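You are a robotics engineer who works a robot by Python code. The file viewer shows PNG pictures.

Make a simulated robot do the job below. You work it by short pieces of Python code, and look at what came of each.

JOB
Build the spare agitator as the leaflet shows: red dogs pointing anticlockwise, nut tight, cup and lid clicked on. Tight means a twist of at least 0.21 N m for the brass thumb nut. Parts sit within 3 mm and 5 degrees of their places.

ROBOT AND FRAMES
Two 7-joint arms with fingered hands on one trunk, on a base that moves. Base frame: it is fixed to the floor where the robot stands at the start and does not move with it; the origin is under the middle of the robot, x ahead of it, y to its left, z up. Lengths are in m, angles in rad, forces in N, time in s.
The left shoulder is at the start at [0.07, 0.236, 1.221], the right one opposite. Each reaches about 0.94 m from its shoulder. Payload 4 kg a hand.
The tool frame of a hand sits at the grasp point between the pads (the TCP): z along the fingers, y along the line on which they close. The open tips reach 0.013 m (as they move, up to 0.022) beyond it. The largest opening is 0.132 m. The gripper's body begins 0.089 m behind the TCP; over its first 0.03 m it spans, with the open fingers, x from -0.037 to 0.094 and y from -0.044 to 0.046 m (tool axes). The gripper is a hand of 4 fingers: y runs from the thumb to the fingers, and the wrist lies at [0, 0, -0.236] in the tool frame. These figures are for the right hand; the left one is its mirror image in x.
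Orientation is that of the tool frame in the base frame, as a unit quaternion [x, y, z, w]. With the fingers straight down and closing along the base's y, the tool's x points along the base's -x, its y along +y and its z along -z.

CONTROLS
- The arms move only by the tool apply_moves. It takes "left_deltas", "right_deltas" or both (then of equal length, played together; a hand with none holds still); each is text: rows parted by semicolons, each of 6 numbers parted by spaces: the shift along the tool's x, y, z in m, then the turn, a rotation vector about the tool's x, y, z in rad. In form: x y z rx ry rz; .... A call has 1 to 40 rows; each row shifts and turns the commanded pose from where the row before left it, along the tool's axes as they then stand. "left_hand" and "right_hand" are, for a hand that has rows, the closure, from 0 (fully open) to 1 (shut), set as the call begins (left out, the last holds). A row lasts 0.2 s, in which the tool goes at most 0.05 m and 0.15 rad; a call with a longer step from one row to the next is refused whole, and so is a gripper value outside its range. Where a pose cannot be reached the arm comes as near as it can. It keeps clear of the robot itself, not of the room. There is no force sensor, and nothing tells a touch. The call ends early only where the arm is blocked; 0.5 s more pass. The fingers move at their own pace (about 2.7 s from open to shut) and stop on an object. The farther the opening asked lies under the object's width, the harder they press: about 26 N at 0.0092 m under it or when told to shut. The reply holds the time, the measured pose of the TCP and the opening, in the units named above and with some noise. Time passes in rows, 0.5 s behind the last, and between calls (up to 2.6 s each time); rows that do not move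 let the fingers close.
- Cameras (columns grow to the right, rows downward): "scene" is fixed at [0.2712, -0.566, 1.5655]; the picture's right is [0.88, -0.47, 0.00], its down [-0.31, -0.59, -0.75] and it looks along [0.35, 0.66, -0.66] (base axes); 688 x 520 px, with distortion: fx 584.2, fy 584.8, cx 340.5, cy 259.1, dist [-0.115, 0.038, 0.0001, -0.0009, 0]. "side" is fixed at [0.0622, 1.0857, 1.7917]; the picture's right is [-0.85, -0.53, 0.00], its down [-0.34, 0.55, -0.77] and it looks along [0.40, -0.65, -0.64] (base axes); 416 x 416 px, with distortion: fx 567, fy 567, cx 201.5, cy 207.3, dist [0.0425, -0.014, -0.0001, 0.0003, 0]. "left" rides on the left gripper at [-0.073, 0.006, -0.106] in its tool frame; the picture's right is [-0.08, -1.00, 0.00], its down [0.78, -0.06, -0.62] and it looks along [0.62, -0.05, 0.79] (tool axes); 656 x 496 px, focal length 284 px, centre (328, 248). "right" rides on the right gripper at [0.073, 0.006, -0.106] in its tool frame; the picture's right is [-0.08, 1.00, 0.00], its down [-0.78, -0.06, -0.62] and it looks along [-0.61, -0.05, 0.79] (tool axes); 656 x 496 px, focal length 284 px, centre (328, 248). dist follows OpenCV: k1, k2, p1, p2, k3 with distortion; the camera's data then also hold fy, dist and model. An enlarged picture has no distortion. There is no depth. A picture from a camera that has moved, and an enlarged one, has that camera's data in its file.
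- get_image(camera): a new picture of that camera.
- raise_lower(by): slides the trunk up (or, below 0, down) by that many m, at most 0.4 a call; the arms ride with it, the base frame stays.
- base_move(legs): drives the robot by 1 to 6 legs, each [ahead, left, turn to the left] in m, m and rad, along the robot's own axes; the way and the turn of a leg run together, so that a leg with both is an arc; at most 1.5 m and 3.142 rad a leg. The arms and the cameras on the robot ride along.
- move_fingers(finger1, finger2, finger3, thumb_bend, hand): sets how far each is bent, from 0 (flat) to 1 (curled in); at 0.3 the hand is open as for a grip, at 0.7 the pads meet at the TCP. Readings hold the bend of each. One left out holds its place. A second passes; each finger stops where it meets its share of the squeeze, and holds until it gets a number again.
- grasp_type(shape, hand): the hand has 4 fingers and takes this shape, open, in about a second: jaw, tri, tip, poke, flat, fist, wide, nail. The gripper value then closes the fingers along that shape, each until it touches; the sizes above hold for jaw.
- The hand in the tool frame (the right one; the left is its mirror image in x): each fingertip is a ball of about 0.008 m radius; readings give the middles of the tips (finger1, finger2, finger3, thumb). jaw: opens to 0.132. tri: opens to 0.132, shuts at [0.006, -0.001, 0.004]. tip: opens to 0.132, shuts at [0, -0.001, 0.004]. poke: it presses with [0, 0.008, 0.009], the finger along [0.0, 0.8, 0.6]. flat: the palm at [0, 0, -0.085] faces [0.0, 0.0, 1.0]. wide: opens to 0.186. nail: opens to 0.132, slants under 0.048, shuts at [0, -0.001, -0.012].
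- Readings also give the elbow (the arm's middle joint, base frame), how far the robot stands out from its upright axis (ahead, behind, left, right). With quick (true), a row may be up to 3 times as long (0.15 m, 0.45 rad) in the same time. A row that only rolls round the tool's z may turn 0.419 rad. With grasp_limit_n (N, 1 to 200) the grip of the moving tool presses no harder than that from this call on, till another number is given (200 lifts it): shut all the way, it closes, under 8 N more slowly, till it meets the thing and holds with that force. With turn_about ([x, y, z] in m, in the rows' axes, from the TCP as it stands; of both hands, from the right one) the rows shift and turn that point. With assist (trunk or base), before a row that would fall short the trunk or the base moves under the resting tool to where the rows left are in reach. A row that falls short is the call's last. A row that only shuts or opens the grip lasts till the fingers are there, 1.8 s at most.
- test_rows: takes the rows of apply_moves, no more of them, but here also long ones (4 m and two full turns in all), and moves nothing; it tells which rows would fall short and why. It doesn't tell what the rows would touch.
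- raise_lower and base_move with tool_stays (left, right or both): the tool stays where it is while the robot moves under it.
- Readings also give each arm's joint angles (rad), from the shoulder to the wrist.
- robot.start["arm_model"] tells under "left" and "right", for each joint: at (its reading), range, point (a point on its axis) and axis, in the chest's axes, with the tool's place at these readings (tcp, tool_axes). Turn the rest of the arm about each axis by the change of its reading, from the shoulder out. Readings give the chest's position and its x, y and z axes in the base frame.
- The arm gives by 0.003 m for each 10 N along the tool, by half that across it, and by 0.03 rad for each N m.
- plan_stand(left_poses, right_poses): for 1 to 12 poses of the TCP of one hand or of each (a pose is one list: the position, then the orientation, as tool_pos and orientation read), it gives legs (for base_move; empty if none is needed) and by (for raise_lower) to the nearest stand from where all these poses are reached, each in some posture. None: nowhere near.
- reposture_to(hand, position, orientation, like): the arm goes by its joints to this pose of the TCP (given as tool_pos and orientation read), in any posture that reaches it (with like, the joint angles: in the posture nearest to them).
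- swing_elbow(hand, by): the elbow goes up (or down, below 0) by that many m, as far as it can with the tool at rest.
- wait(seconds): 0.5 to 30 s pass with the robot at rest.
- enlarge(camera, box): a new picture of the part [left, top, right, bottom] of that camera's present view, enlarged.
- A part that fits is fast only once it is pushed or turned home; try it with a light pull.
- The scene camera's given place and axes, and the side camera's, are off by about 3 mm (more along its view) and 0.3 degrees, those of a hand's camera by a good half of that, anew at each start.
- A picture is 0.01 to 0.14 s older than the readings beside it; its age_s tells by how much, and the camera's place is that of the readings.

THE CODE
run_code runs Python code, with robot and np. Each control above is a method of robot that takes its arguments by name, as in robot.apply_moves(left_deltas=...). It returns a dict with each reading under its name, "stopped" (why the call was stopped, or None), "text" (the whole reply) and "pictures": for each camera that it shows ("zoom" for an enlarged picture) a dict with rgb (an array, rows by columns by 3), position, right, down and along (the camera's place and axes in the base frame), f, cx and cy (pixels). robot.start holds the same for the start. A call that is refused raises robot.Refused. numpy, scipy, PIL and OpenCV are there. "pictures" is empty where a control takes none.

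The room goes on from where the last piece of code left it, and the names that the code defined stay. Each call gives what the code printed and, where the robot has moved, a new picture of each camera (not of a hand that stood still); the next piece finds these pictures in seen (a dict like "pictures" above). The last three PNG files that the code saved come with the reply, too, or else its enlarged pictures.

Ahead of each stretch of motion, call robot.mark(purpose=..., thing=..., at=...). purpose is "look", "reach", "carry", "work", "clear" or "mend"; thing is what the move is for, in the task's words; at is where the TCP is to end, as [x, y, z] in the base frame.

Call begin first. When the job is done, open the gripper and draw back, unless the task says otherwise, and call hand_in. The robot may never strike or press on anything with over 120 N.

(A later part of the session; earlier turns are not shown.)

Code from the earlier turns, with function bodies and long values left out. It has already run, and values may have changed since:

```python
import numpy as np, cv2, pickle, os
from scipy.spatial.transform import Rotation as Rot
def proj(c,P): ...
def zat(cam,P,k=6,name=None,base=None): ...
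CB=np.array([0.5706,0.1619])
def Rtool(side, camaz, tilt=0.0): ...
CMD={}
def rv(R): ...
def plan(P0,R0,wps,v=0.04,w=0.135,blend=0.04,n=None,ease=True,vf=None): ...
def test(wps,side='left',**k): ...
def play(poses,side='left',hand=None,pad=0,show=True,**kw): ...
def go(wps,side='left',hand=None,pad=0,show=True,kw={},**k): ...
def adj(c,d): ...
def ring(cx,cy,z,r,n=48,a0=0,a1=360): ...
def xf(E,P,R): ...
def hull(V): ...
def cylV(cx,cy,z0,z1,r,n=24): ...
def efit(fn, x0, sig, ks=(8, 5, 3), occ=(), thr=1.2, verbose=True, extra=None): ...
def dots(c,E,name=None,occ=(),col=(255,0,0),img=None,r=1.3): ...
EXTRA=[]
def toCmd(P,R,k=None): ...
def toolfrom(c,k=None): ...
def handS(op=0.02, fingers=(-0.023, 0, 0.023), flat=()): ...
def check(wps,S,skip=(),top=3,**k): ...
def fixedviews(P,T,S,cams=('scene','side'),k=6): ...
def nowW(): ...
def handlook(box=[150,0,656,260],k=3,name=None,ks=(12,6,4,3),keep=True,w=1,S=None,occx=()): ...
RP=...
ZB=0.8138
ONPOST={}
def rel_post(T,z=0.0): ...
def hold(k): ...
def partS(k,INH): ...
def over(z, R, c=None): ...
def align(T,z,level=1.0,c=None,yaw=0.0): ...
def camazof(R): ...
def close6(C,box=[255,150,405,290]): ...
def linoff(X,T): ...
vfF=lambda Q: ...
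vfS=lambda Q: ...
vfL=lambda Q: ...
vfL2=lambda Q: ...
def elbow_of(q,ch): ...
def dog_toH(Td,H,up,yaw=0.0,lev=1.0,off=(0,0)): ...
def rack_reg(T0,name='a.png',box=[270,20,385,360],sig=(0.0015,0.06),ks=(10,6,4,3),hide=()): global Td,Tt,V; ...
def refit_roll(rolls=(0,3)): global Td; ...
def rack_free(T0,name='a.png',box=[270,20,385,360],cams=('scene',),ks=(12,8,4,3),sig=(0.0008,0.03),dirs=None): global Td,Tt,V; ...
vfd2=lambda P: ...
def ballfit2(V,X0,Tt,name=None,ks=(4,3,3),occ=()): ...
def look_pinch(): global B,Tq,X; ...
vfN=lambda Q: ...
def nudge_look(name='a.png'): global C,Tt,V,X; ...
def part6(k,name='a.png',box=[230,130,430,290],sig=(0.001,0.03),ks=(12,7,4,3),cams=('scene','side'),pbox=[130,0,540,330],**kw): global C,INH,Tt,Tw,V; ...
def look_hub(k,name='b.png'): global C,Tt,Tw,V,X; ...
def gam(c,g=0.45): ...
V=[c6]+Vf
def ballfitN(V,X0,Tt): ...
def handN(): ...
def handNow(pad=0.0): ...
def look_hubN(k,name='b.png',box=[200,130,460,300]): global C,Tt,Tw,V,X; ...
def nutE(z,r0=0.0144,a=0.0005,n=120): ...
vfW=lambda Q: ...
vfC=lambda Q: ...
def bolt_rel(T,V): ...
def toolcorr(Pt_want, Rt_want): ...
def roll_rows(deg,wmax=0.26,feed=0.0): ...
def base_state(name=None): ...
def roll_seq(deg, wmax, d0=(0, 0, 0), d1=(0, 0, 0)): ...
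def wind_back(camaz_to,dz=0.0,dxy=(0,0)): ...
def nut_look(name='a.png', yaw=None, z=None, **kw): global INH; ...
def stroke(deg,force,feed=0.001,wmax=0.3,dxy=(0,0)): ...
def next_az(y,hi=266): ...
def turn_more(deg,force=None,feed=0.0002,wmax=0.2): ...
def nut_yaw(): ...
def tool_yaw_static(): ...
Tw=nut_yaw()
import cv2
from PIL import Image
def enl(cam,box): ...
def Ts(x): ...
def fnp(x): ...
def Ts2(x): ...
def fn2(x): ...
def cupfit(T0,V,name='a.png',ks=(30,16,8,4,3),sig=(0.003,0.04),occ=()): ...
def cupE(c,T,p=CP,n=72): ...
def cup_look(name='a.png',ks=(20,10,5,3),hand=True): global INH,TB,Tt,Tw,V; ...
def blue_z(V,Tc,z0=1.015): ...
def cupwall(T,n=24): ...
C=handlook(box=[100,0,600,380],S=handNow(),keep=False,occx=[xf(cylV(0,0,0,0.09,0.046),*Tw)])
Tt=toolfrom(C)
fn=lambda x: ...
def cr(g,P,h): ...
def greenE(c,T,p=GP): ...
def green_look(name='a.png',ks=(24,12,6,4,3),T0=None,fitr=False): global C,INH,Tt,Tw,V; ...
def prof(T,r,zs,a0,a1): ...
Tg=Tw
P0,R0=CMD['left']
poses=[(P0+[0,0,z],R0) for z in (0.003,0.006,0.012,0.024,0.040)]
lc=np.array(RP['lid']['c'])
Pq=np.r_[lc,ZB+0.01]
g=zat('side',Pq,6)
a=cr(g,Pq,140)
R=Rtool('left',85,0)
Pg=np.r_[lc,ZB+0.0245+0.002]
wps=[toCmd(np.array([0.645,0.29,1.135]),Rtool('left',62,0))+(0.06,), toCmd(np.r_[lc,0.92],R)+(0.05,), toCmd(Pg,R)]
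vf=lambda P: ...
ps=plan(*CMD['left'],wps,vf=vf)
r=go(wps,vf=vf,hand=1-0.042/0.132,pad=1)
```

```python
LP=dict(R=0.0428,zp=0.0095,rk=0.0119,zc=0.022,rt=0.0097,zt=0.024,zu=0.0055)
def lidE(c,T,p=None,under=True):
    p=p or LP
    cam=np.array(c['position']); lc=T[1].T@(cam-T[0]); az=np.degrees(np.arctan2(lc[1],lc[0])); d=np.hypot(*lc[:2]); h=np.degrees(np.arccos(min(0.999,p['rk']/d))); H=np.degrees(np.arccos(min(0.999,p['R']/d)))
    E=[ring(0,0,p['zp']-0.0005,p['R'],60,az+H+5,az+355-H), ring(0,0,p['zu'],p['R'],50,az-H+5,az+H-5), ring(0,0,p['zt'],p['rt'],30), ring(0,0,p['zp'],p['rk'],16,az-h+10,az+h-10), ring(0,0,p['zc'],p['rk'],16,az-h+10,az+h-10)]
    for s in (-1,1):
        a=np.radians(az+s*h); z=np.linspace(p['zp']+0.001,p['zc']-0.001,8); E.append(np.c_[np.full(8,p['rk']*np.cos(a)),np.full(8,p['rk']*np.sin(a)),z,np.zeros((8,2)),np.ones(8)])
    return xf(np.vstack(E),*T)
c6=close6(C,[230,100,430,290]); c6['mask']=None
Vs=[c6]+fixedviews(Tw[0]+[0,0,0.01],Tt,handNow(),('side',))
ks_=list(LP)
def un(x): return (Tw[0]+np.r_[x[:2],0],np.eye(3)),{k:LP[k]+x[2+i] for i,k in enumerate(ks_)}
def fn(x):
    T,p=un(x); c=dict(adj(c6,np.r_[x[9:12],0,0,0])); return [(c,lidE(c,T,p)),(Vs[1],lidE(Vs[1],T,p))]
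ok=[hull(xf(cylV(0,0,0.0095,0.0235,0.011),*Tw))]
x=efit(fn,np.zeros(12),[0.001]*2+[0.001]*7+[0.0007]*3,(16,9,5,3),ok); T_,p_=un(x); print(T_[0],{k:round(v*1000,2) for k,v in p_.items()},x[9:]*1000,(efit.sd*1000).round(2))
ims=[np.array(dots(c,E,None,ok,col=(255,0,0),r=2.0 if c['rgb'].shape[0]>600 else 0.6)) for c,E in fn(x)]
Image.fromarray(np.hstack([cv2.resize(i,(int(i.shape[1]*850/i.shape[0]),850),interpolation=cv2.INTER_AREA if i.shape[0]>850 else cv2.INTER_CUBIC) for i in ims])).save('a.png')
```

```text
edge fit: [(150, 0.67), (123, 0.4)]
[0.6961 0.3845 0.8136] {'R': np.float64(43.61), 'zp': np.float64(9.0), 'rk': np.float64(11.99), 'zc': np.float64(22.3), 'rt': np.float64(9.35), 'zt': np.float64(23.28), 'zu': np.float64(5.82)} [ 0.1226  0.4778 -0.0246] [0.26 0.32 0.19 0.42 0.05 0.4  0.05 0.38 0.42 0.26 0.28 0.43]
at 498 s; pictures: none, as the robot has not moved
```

```python
LP.update(R=0.0436,zp=0.009,rk=0.012,zc=0.0222,rt=0.0094,zt=0.0236,zu=0.0057)
RP['lid']['rings']=[(0.0086,0.0435),(0.0236,0.0094)]; RP['lid']['cyl']=[(0.005,0.009,0.0437),(0.009,0.0222,0.012)]
Rl=Rtool('left',camazof(Tt[1]),0)
Pw=Tt[0]+Rl@np.array([0.0014,-0.0014,0.0053]); Pc,Rc=toolcorr(Pw,Rl); P0,R0=CMD['left']; print((Pc-P0)*1000,rv(Rc@R0.T)*1000)
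robot.mark(purpose='reach',thing='lid',at=[float(v) for v in Pw])
r=play([(P0+(Pc-P0)*[1,1,0.6],Rc),(Pc,Rc)],pad=1)
look_hub('lid')
```

```text
[ 1.2789 -1.5115 -5.3   ] [-3.5643 -1.7459  0.0035]
t 499.1 stopped None pos [0.6966 0.3832 0.8369] err mm [-1.2  0.6  1.7] mrad [8. 4. 0.] grip 0.0418 q [ 1.28  0.6  -2.18  0.8  -0.81  0.31 -1.25] chest [0.1135, -0.0499, 1.4293]
edge fit: [(106, 0.63)]
pnp corr [ 0.1709 -0.0661  0.9642] [3.4107 2.7317 3.045 ] sd [0.28 0.21 0.22 1.8  2.14 0.97]
tool in W [0.6968 0.3835 0.8381] off cmd mm [-0.9  0.8  2.1] mrad [9.  5.4 3. ]
edge fit: [(13, 1.48), (61, 0.4)]
edge fit: [(127, 0.83)]
edge fit: [(11, 0.74), (15, 0.49), (34, 0.2)]
balls [[0.6664 0.3861 0.8336]
 [0.7267 0.3808 0.8356]] tool frame [[ -0.4  30.4   3.7]
 [ -0.2 -30.1   1.5]]
part [0.6962 0.3844 0.8134] balls rel part (x,y,up) [[  0.8  29.9  19.8]
 [  1.  -30.7  21.8]] by tool [[  1.   29.9  19.9]
 [  1.1 -30.   21.3]]
at 499 s; pictures: scene, left, side, b.png
```

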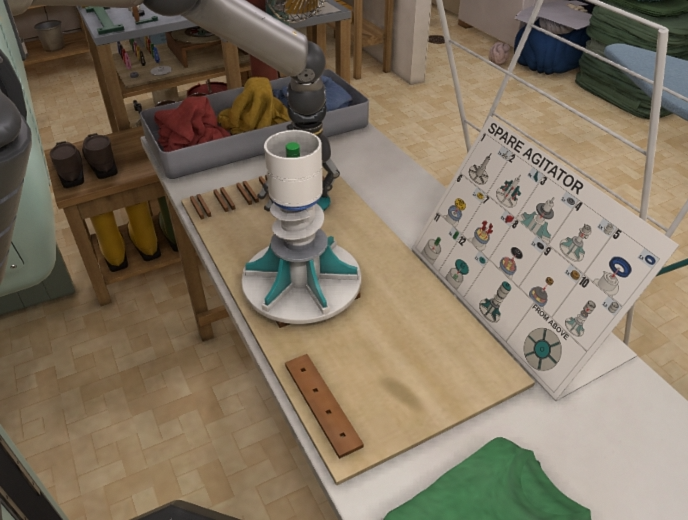

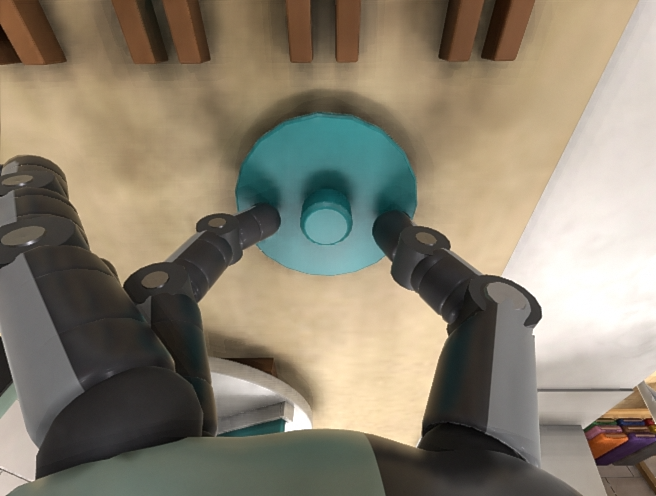

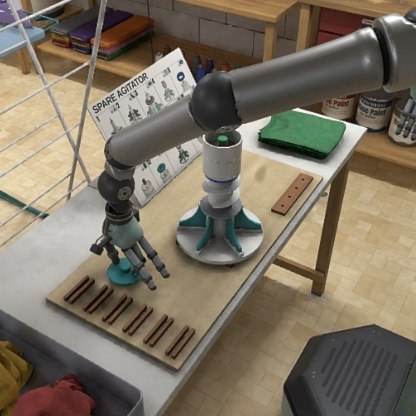

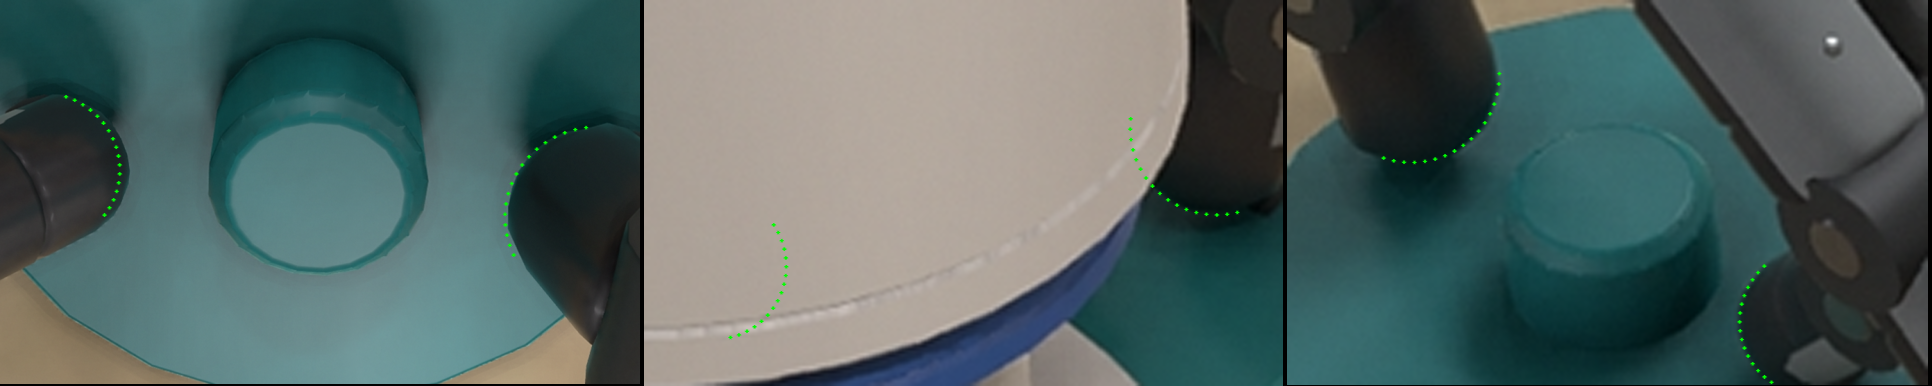

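```python
r=play([CMD['left']],hand=1.0,pad=1,grasp_limit_n=18); print(r['left_fingertips'])
INH=(Tt[1].T@(Tw[0]-Tt[0]),Tt[1].T@Tw[1]); hold('lid')
P0,R0=CMD['left']
robot.mark(purpose='carry',thing='lid',at=[float(v) for v in P0+[0,0,0.02]])
r=play([(P0+[0,0,z],R0) for z in (0.005,0.012,0.02)]); print(r['left_fingertips'])
def lid_look(name='a.png',ks=(20,10,5,3),cams=('scene','side'),T0=None,cup=False):
    global C,Tt,V,Tw,INH
    Tn=nowW(); held=T0 is None
    if held: T0=(Tn[0]+Tn[1]@INH[0],Tn[1]@INH[1])
    C=handlook(box=[100,0,600,380],S=handNow(),keep=False,occx=[xf(cylV(0,0,0,0.024,0.046),*T0)]); Tt=toolfrom(C)
    if held: T0=(Tt[0]+Tt[1]@INH[0],Tt[1]@INH[1])
    c6=close6(C,[225,95,435,295]); c6['mask']=None
    V=[c6]+fixedviews(T0[0]+[0,0,0.005],Tt,handNow(),cams)
    o=T0[0]+T0[1][:,2]*0.02
    def TT(x):
        Q=Rot.from_rotvec(np.r_[x[3:5],0]).as_matrix(); return (o+x[:3]+Q@(T0[0]-o),Q@T0[1])
    ok=[hull(xf(cylV(0,0,0.009,0.0232,0.0112),*T0))]
    def fn(x):
        c=adj(c6,np.r_[x[5:8],0,0,0]); return [(k,lidE(k,TT(x))) for k in [c]+V[1:]]
    x=efit(fn,np.zeros(8),[0.0015]*3+[0.04]*2+[0.0004]*3,ks,ok); Tw=TT(x); Tt=toolfrom(adj(c6,np.r_[x[5:8],0,0,0]))
    if held: old=INH; INH=(Tt[1].T@(Tw[0]-Tt[0]),Tt[1].T@Tw[1]); print('in hand',(INH[0]*1000).round(1),'slip',((INH[0]-old[0])*1000).round(1),np.degrees(rv(old[1].T@INH[1])).round(1))
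    Tc=ONPOST['cup']; print('foot rel cup axis mm',((Tw[0][:2]-Tc[0][:2])*1000).round(2),'z',round(Tw[0][2],4),'rel cup',round(Tw[0][2]-Tc[0][2],4),'lean',np.degrees(Tw[1][:2,2]).round(2),'sd',(efit.sd[:5]*1000).round(2))
    ims=[]
    for j,(c,E) in enumerate(fn(x)):
        a=np.array(dots(c,E,None,ok,col=(255,0,0),r=2.0 if j==0 else 0.7)); u=proj(c,np.atleast_2d(Tw[0]+[0,0,0.005]))[0].astype(int); hh=750 if j==0 else (220 if c['rgb'].shape[1]>500 else 150)
        a=np.pad(a,((hh,hh),(hh,hh),(0,0)))[u[1]:u[1]+2*hh,u[0]:u[0]+2*hh]; ims.append(cv2.resize(a,(640,640),interpolation=cv2.INTER_AREA if j==0 else cv2.INTER_CUBIC))
    Image.fromarray(np.hstack(ims)).save(name)
lid_look(cams=('side',))
```

```text
t 501.2 stopped None pos [0.6967 0.3834 0.8368] err mm [-1.1  0.8  1.6] mrad [8. 4. 0.] grip 0.0209 q [ 1.28  0.6  -2.18  0.8  -0.81  0.31 -1.25] chest [0.1135, -0.0498, 1.4293]
[[-0.0223, 0.0882, -0.0025], [0.0006, 0.0154, 0.0048], [0.0225, 0.0878, -0.0012], [0.0001, -0.0191, 0.0034]]
t 502.3 stopped None pos [0.6971 0.382  0.8572] err mm [-0.7 -0.6  2. ] mrad [9. 2. 0.] grip 0.0205 q [ 1.33  0.64 -2.17  0.89 -0.84  0.27 -1.24] chest [0.1134, -0.0498, 1.4292]
[[-0.0227, 0.0766, 0.0036], [0.0006, 0.0154, 0.0048], [0.0228, 0.0781, 0.0037], [0.0001, -0.0191, 0.0034]]
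edge fit: [(71, 0.51)]
pnp corr [-1.5206  0.2656  0.3012] [ 1.4772 -1.7779  3.947 ] sd [0.3  0.19 0.19 1.29 1.74 0.75]
tool in W [0.6961 0.3826 0.8578] off cmd mm [-1.6 -0.1  1.8] mrad [ 8.  -0.2  4. ]
edge fit: [(116, 0.95), (89, 0.41)]
in hand [-0.7 -1.7 23. ] slip [ 0.4 -2.1 -0.8] [-0.2 -0.4  0. ]
foot rel cup axis mm [127.44 220.87] z 0.8348 rel cup -0.1903 lean [-0.73  0.26] sd [0.23 0.23 0.29 2.17 2.52]
at 502 s; pictures: scene, left, side, a.png
```

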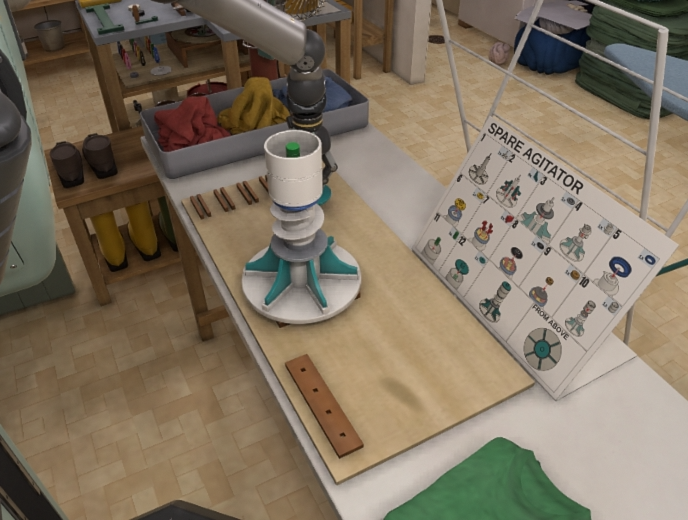

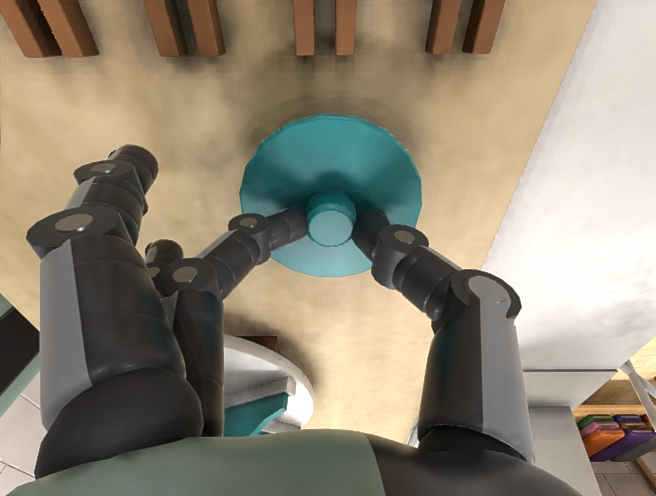

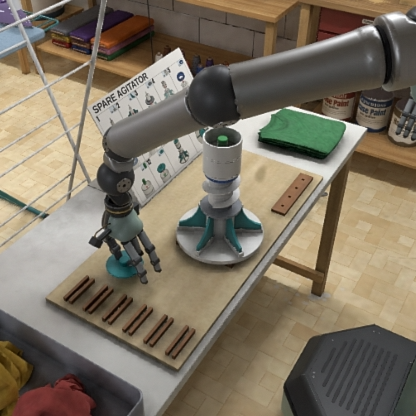

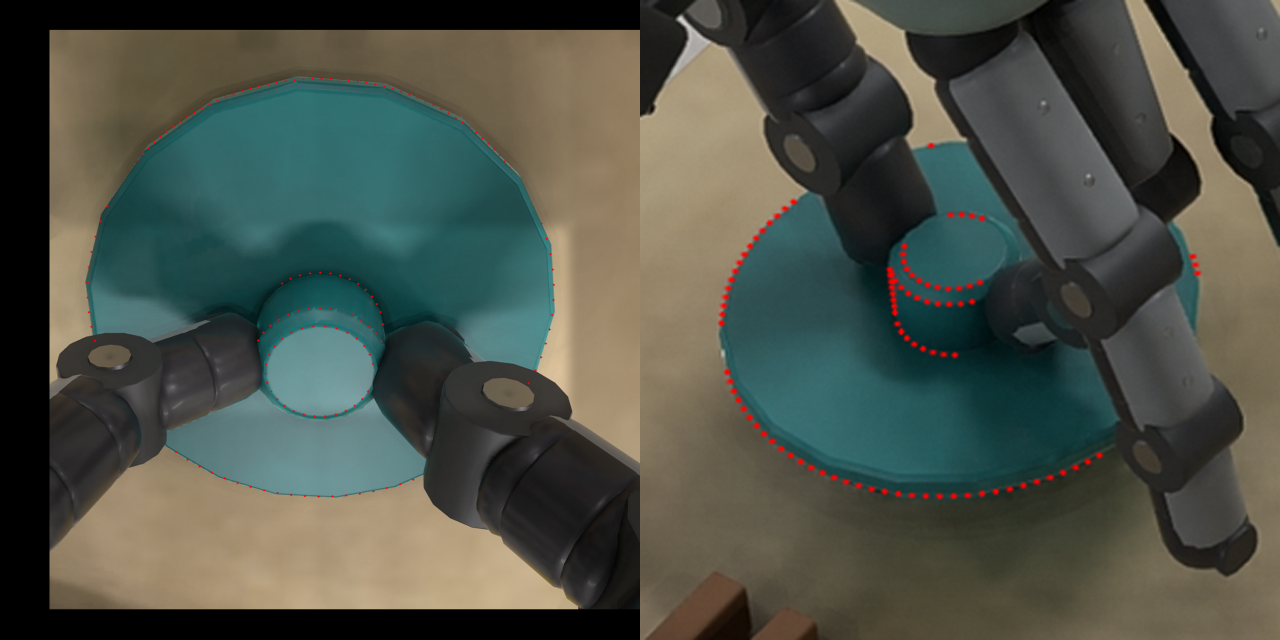

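```python
Pn,Rn=nowW(); R=Rtool('left',85,0); cp=ONPOST['cup'][0][:2]
SS=np.vstack([handNow(),partS('lid',INH)])
wps=[toCmd(Pn+[0,0,0.07],R)+(0.05,), over(1.125,R,c=[0.655,0.315])+(0.06,), over(1.143,R,c=cp+[0.025,0.05])+(0.03,), over(1.141,R,c=cp)+(0.012,), over(1.122,R,c=cp)]
vf=lambda P: 0.035 if np.hypot(*(P[:2]-CB))>0.035 else 0.014
ps=plan(*CMD['left'],wps,vf=vf); print(np.array([p[0] for p in ps]).round(3))
check(wps,SS,top=4,vf=vf)
r=test(wps,vf=vf); assert 'every row is in reach' in r['text']
```

```text
[[0.698 0.383 0.868]
 [0.697 0.382 0.896]
 [0.695 0.379 0.93 ]
 [0.69  0.371 0.963]
 [0.684 0.361 0.995]
 [0.677 0.351 1.027]
 [0.671 0.341 1.06 ]
 [0.664 0.331 1.092]
 [0.655 0.317 1.122]
 [0.642 0.295 1.144]
 [0.626 0.267 1.155]
 [0.609 0.238 1.161]
 [0.592 0.208 1.164]
 [0.58  0.185 1.164]
 [0.574 0.173 1.164]
 [0.569 0.162 1.158]
 [0.569 0.162 1.148]
 [0.569 0.162 1.144]]
clear
   (13.3, 'set40', 'row', 60, [-0.032, 0.026, 0.017, 0.002])
   (13.3, 'set41', 'row', 60, [-0.032, 0.026, 0.017, 0.002])
   (13.3, 'set42', 'row', 60, [-0.022, 0.034, 0.017, 0.002])
   (13.3, 'set43', 'row', 60, [-0.022, 0.034, 0.017, 0.002])
18 rows; every row is in reach
left fingertips at the last pose, as now bent (base frame): [[0.494, 0.189, 1.142], [0.554, 0.161, 1.14], [0.49, 0.144, 1.141], [0.589, 0.159, 1.142]]
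at 502 s; pictures: scene, side
```

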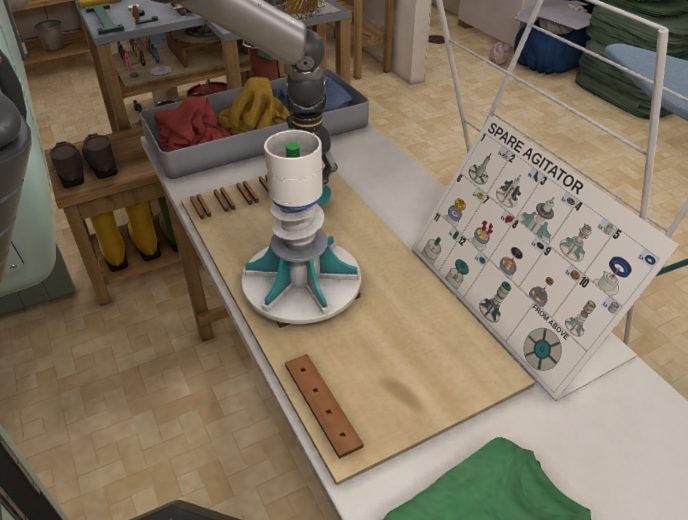

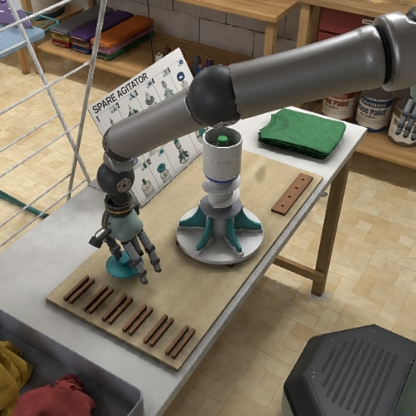

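```python
robot.mark(purpose='carry',thing='lid',at=[float(v) for v in wps[-1][0]])
r=go(wps,vf=vf,pad=1); print(r['left_fingertips'])
def cup_now(name=None,Tl=None):
    Tn=nowW(); Tc=ONPOST['cup']; Vc=fixedviews(Tc[0]+[0,0,0.04],Tn,handNow())
    Tl=Tl or (Tn[0]+Tn[1]@INH[0],Tn[1]@INH[1])
    oc=[hull(xf(cylV(0,0,0,0.024,0.046),*Tl)),hull(xf(cylV(0,0,0.06,0.086,0.012),*Tc))]
    T=cupfit(Tc,Vc,name,ks=(10,6,4,3),sig=(0.001,0.01),occ=oc); rel_post(T); zb=blue_z(Vc,T); print('ring foot',round(zb,4),'overlap',round(0.016-(T[0][2]-zb),4)); return T
ONPOST['cup']=cup_now('b.png')
lid_look()
```

```text
t 506.2 stopped None pos [0.5688 0.1602 1.145 ] err mm [ 0.  -1.5  0.9] mrad [6. 3. 0.] grip 0.0204 q [ 2.04  0.73 -2.08  2.09 -1.25  0.21 -0.36] chest [0.1132, -0.0501, 1.4294]
[[-0.0227, 0.0766, 0.0036], [0.0006, 0.0154, 0.0048], [0.0228, 0.0781, 0.0037], [0.0001, -0.0191, 0.0034]]
edge fit: [(120, 0.37), (119, 0.4)]
axis at its foot rel post mm [-0.25  0.47] z 1.0251 lean deg (x,y) [-0.02  0.16] yaw 0.0 sd [0.08 0.1  0.09 1.93 1.74]
ring foot 1.0151 overlap 0.006
edge fit: [(462, 0.6)]
pnp corr [ 0.7323  0.2665 -0.2228] [ 0.4786 -3.1517  1.1652] sd [0.15 0.12 0.27 0.44 0.41 0.92]
tool in W [0.5698 0.161  1.1454] off cmd mm [ 1.2 -0.9  0.5] mrad [ 4.6 -0.8  1.2]
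edge fit: [(127, 0.95), (115, 0.8), (116, 0.75)]
in hand [-0.6 -1.7 22.9] slip [ 0.1 -0.1 -0.1] [-0.   0.1  0. ]
foot rel cup axis mm [ 1.37 -0.14] z 1.1229 rel cup 0.0978 lean [-0.52  0.28] sd [0.1  0.11 0.08 1.82 1.98]
at 506 s; pictures: scene, left, side, b.png, a.png
```

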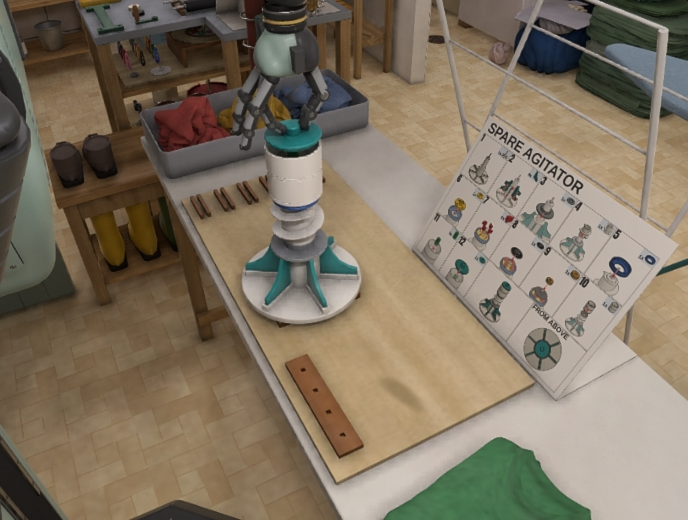

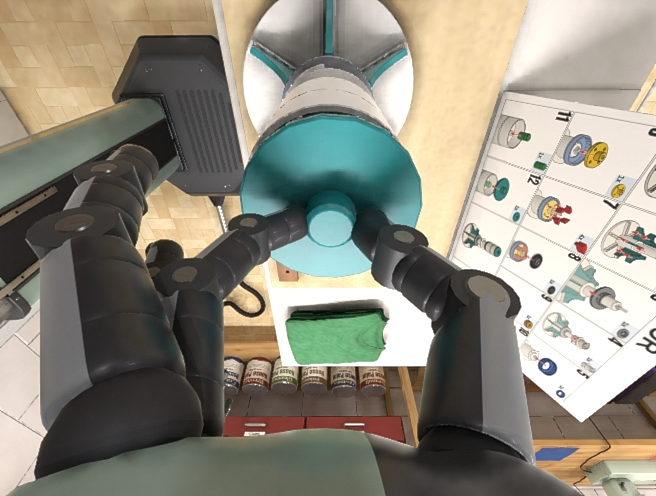

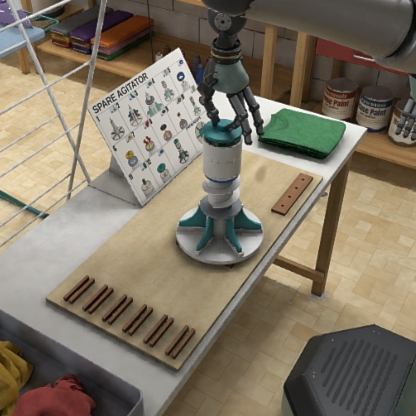

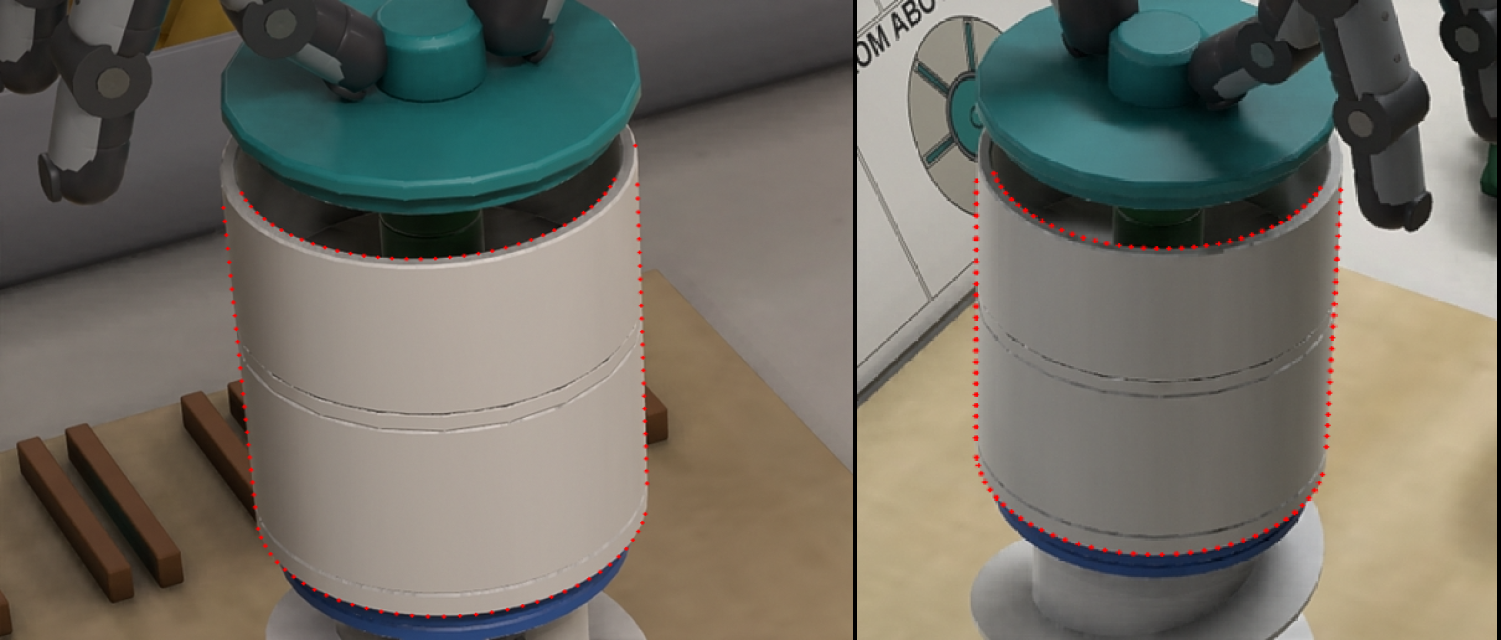

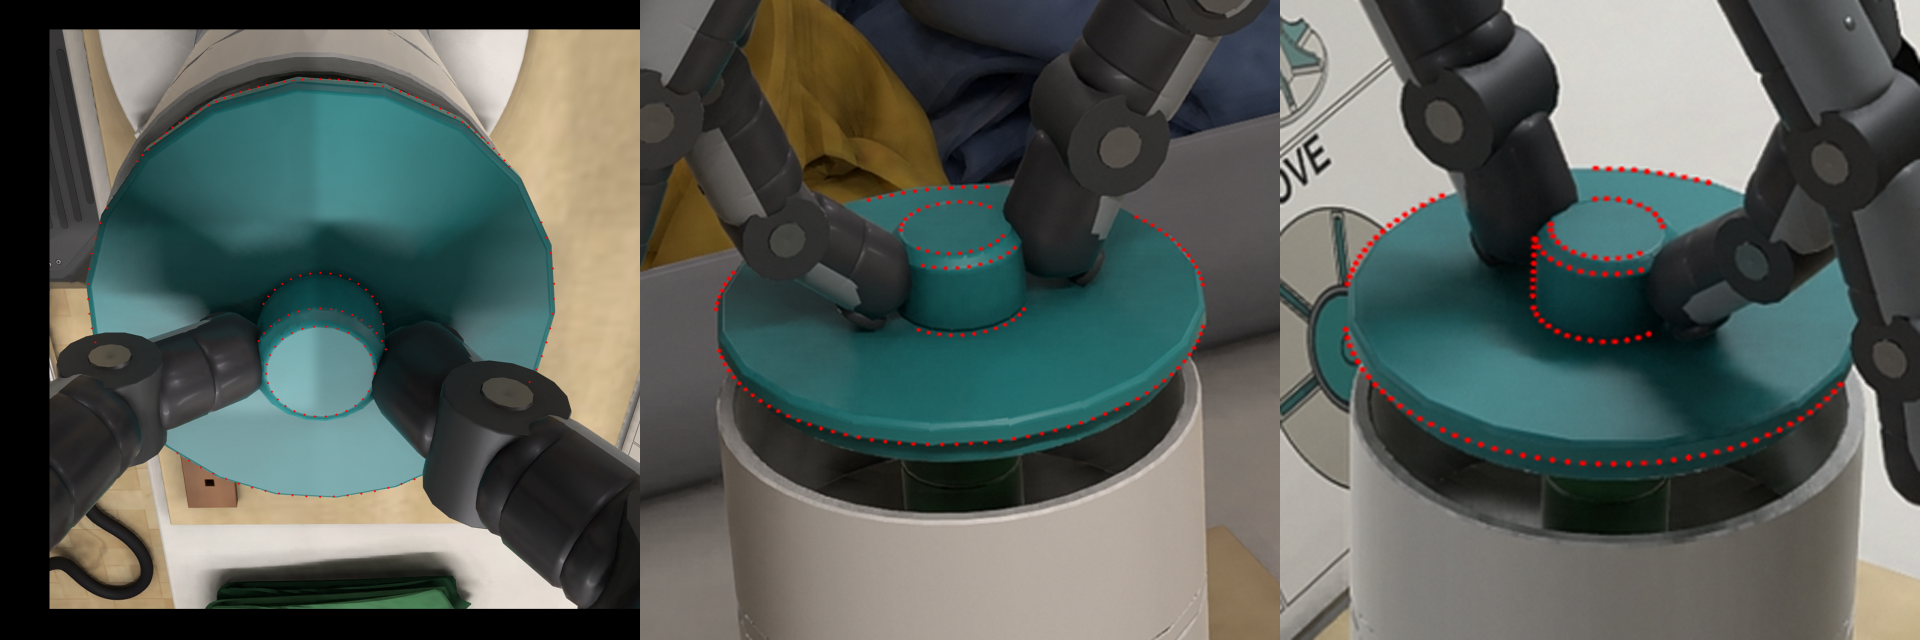

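```python
Tc=ONPOST['cup']; zc=Tc[0][2]; cp=(Tc[0]+Tc[1][:,2]*0.04)[:2]
Pc,Rc=align(Tw,zc+0.0898,level=1.0,c=cp); P0,R0=CMD['left']; print((Pc-P0)*1000,rv(Rc@R0.T)*1000)
poses=[(np.r_[P0[:2]+(Pc-P0)[:2]*a,P0[2]+(Pc-P0)[2]*b],Rot.from_rotvec(a*rv(Rc@R0.T)).as_matrix()@R0) for a,b in [(0.8,0.4),(1,0.8),(1,1)]]
robot.mark(purpose='carry',thing='lid',at=[float(v) for v in Pc])
r=play(poses,pad=1)
lid_look(ks=(12,6,4,3))
```

```text
[-1.1742  0.1399 -7.9508] [4.9053 9.147  0.    ]
t 507.9 stopped None pos [0.5684 0.1612 1.1366] err mm [ 0.8 -0.7  0.5] mrad [ 4. -0.  3.] grip 0.0204 q [ 2.02  0.73 -2.08  2.08 -1.25  0.2  -0.35] chest [0.1118, -0.0511, 1.4273]
edge fit: [(439, 0.54)]
pnp corr [-0.5663 -0.9206  0.3185] [ 2.0965 -1.6015 -0.3565] sd [0.17 0.18 0.28 0.59 0.47 0.9 ]
tool in W [0.5677 0.1608 1.1376] off cmd mm [ 0.2 -1.2  0.5] mrad [ 5.  -1.8  1.6]
edge fit: [(125, 0.84), (115, 0.9), (122, 0.57)]
in hand [-0.6 -1.7 23. ] slip [0.  0.  0.1] [-0.1 -0.   0. ]
foot rel cup axis mm [-1.01 -0.3 ] z 1.1149 rel cup 0.0898 lean [-0.08  0.08] sd [0.1  0.11 0.08 1.79 1.99]
at 508 s; pictures: scene, left, side, a.png
```

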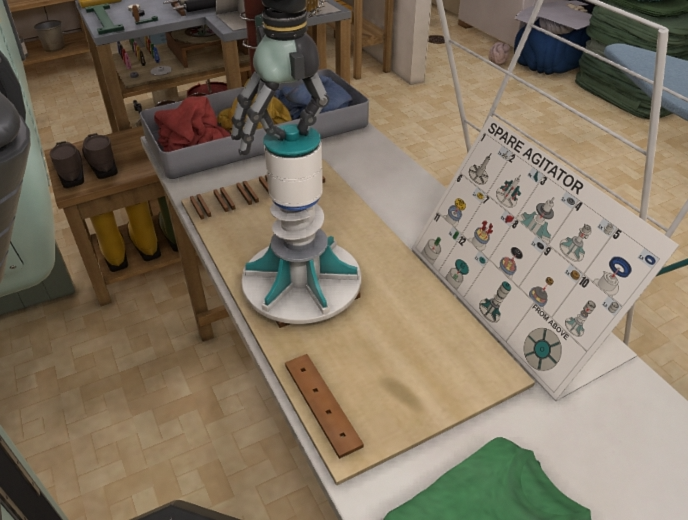

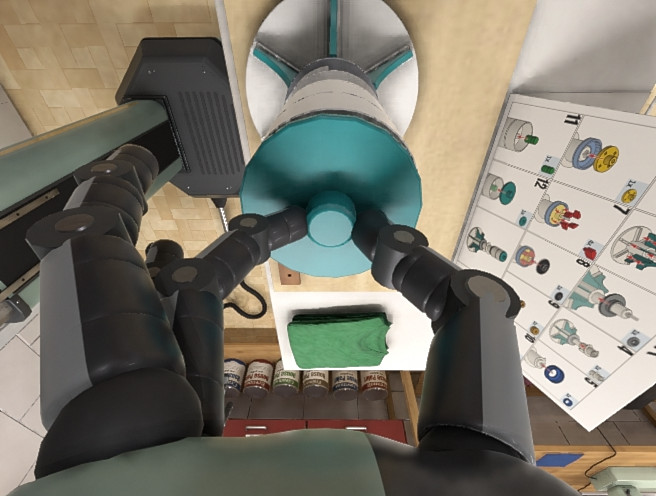

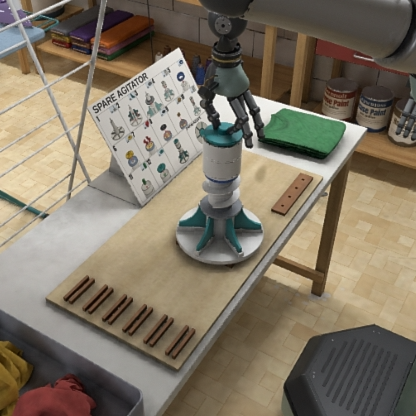

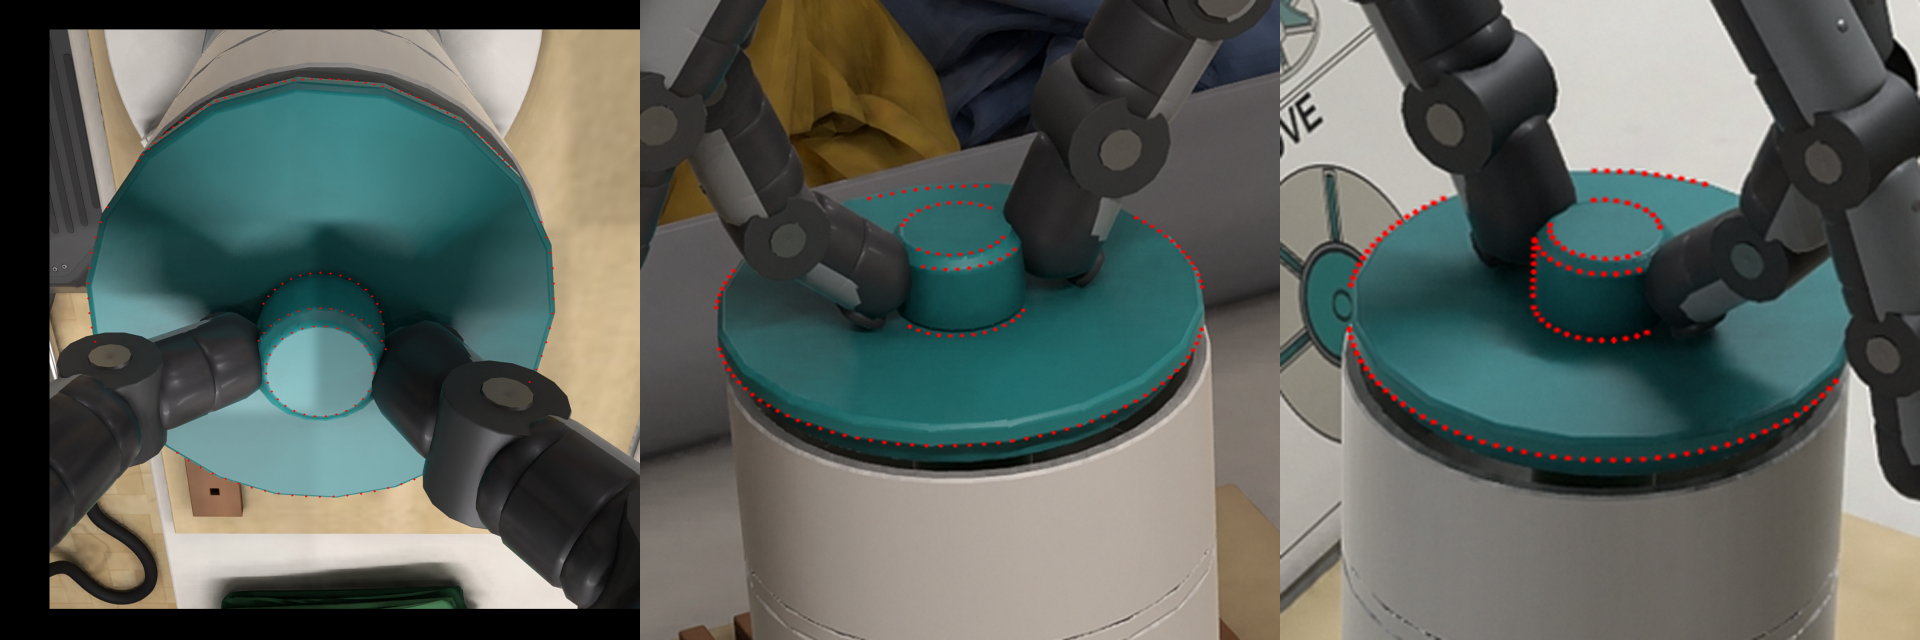

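```python
P0,R0=CMD['left']; d=np.r_[0.85*(cp-Tw[0][:2]),0]; print(d*1000); zc0=P0[2]-(Tw[0][2]-zc)
poses=[(P0+d+[0,0,-z],R0) for z in (0.0005,0.0025,0.005,0.0082)]
robot.mark(purpose='work',thing='lid',at=[float(v) for v in poses[-1][0]])
r=play(poses,pad=1); print(r['left_fingertips'])
lid_look(ks=(12,6,4,3)); print('commanded',CMD['left'][0][2]-zc0)
```

```text
[0.844  0.3509 0.    ]
t 509.0 stopped None pos [0.5685 0.1601 1.1313] err mm [ 0.  -2.1  3.4] mrad [ 4. -3.  3.] grip 0.0204 q [ 2.01  0.73 -2.09  2.08 -1.24  0.18 -0.36] chest [0.1111, -0.0519, 1.4276]
[[-0.0227, 0.0766, 0.0036], [0.0006, 0.0154, 0.0048], [0.0228, 0.0781, 0.0037], [0.0001, -0.0191, 0.0034]]
edge fit: [(443, 0.52)]
pnp corr [ 0.1008  0.6447 -0.1497] [ 1.6911 -1.9245 -0.3689] sd [0.15 0.16 0.28 0.57 0.43 0.87]
tool in W [0.5687 0.1615 1.1312] off cmd mm [ 0.3 -0.9  2.4] mrad [ 4.5 -4.1  1.6]
edge fit: [(130, 1.04), (104, 0.65), (119, 0.68)]
in hand [-0.6 -1.6 22.7] slip [ 0.   0.1 -0.3] [ 0.3  0.  -0. ]
foot rel cup axis mm [-0.01  0.11] z 1.1084 rel cup 0.0833 lean [-0.19 -0.16] sd [0.1  0.12 0.08 1.79 2.07]
commanded 0.08159369228081048
at 509 s; pictures: scene, left, side, a.png
```

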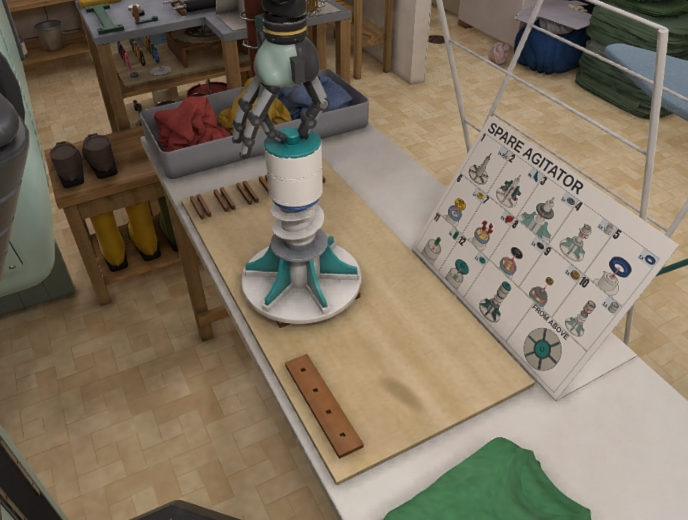

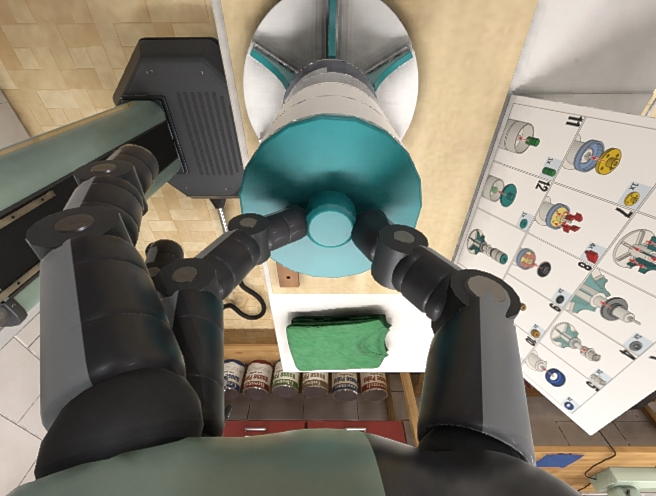

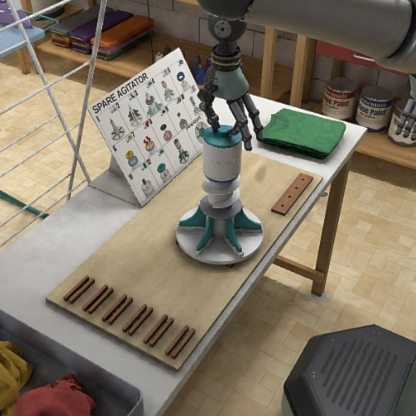

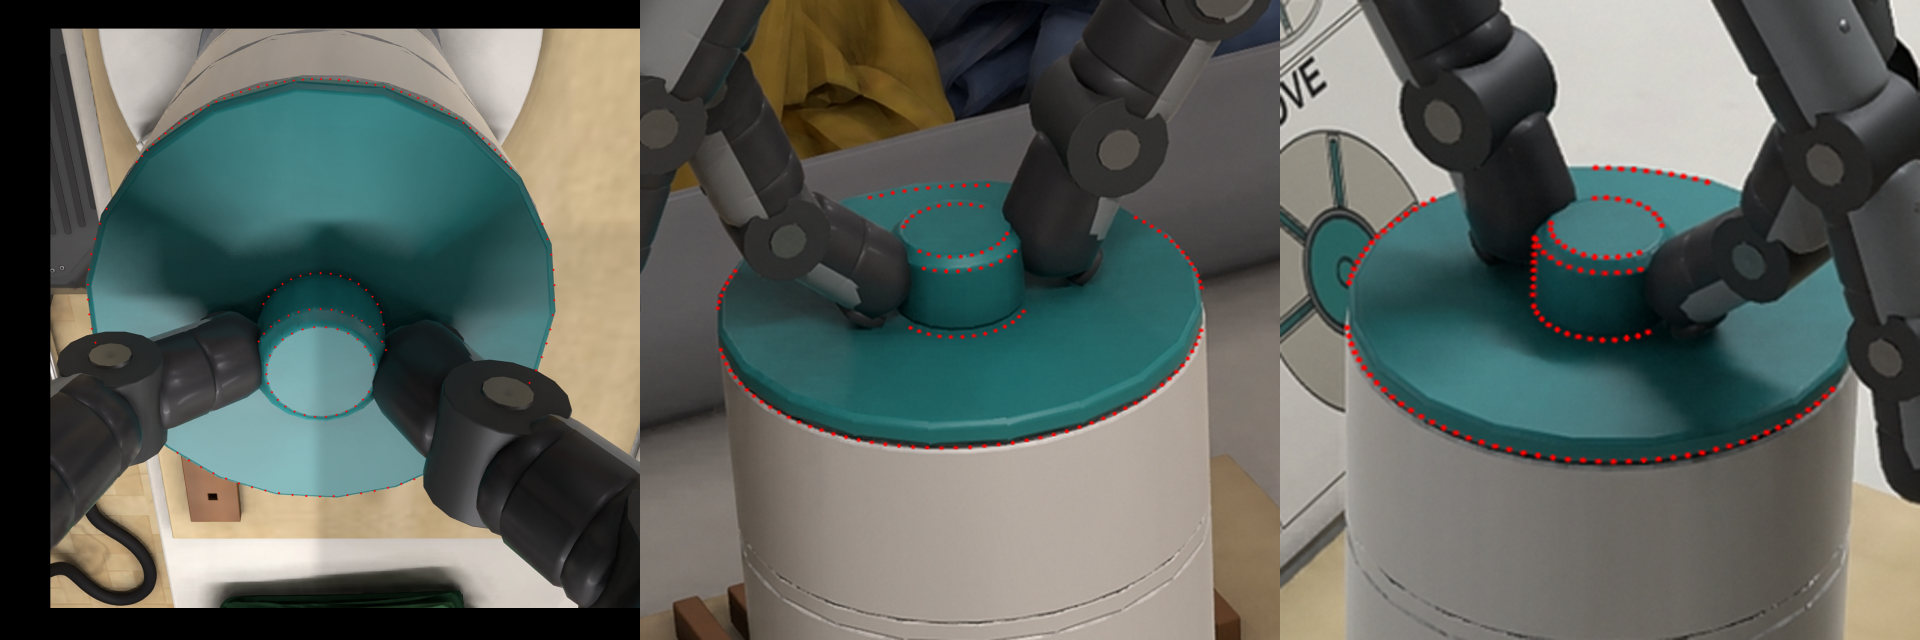

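```python
P0,R0=CMD['left']
poses=[(P0+[0,0,-z],R0) for z in (0.002,0.004,0.006)]
robot.mark(purpose='work',thing='lid',at=[float(v) for v in poses[-1][0]])
r=play(poses,pad=2); print(r['left_fingertips'])
lid_look(ks=(12,6,4,3)); print('commanded',CMD['left'][0][2]-zc0)
```

```text
t 510.1 stopped None pos [0.5693 0.1597 1.1299] err mm [ 0.8 -2.5  8. ] mrad [ 5. -7.  3.] grip 0.0208 q [ 2.    0.73 -2.09  2.07 -1.24  0.18 -0.36] chest [0.1106, -0.0517, 1.4284]
[[-0.0227, 0.0766, 0.0036], [0.0002, 0.0155, 0.0041], [0.0228, 0.0781, 0.0037], [-0.0001, -0.0198, 0.0018]]
edge fit: [(434, 0.57)]
pnp corr [-0.4909  0.9568  0.3569] [-1.2042 -3.2924  0.1279] sd [0.15 0.15 0.26 0.52 0.44 0.84]
tool in W [0.5689 0.1612 1.1296] off cmd mm [ 0.5 -1.2  6.8] mrad [ 2.4 -8.4  2.1]
edge fit: [(131, 1.09), (116, 0.82), (119, 0.57)]
in hand [-0.6 -1.4 22.4] slip [-0.   0.2 -0.3] [ 0.   0.3 -0. ]
foot rel cup axis mm [0.16 0.05] z 1.1077 rel cup 0.0826 lean [-0.12 -0.08] sd [0.1  0.11 0.08 1.73 1.99]
commanded 0.07559369228081048
at 510 s; pictures: scene, side, a.png
```

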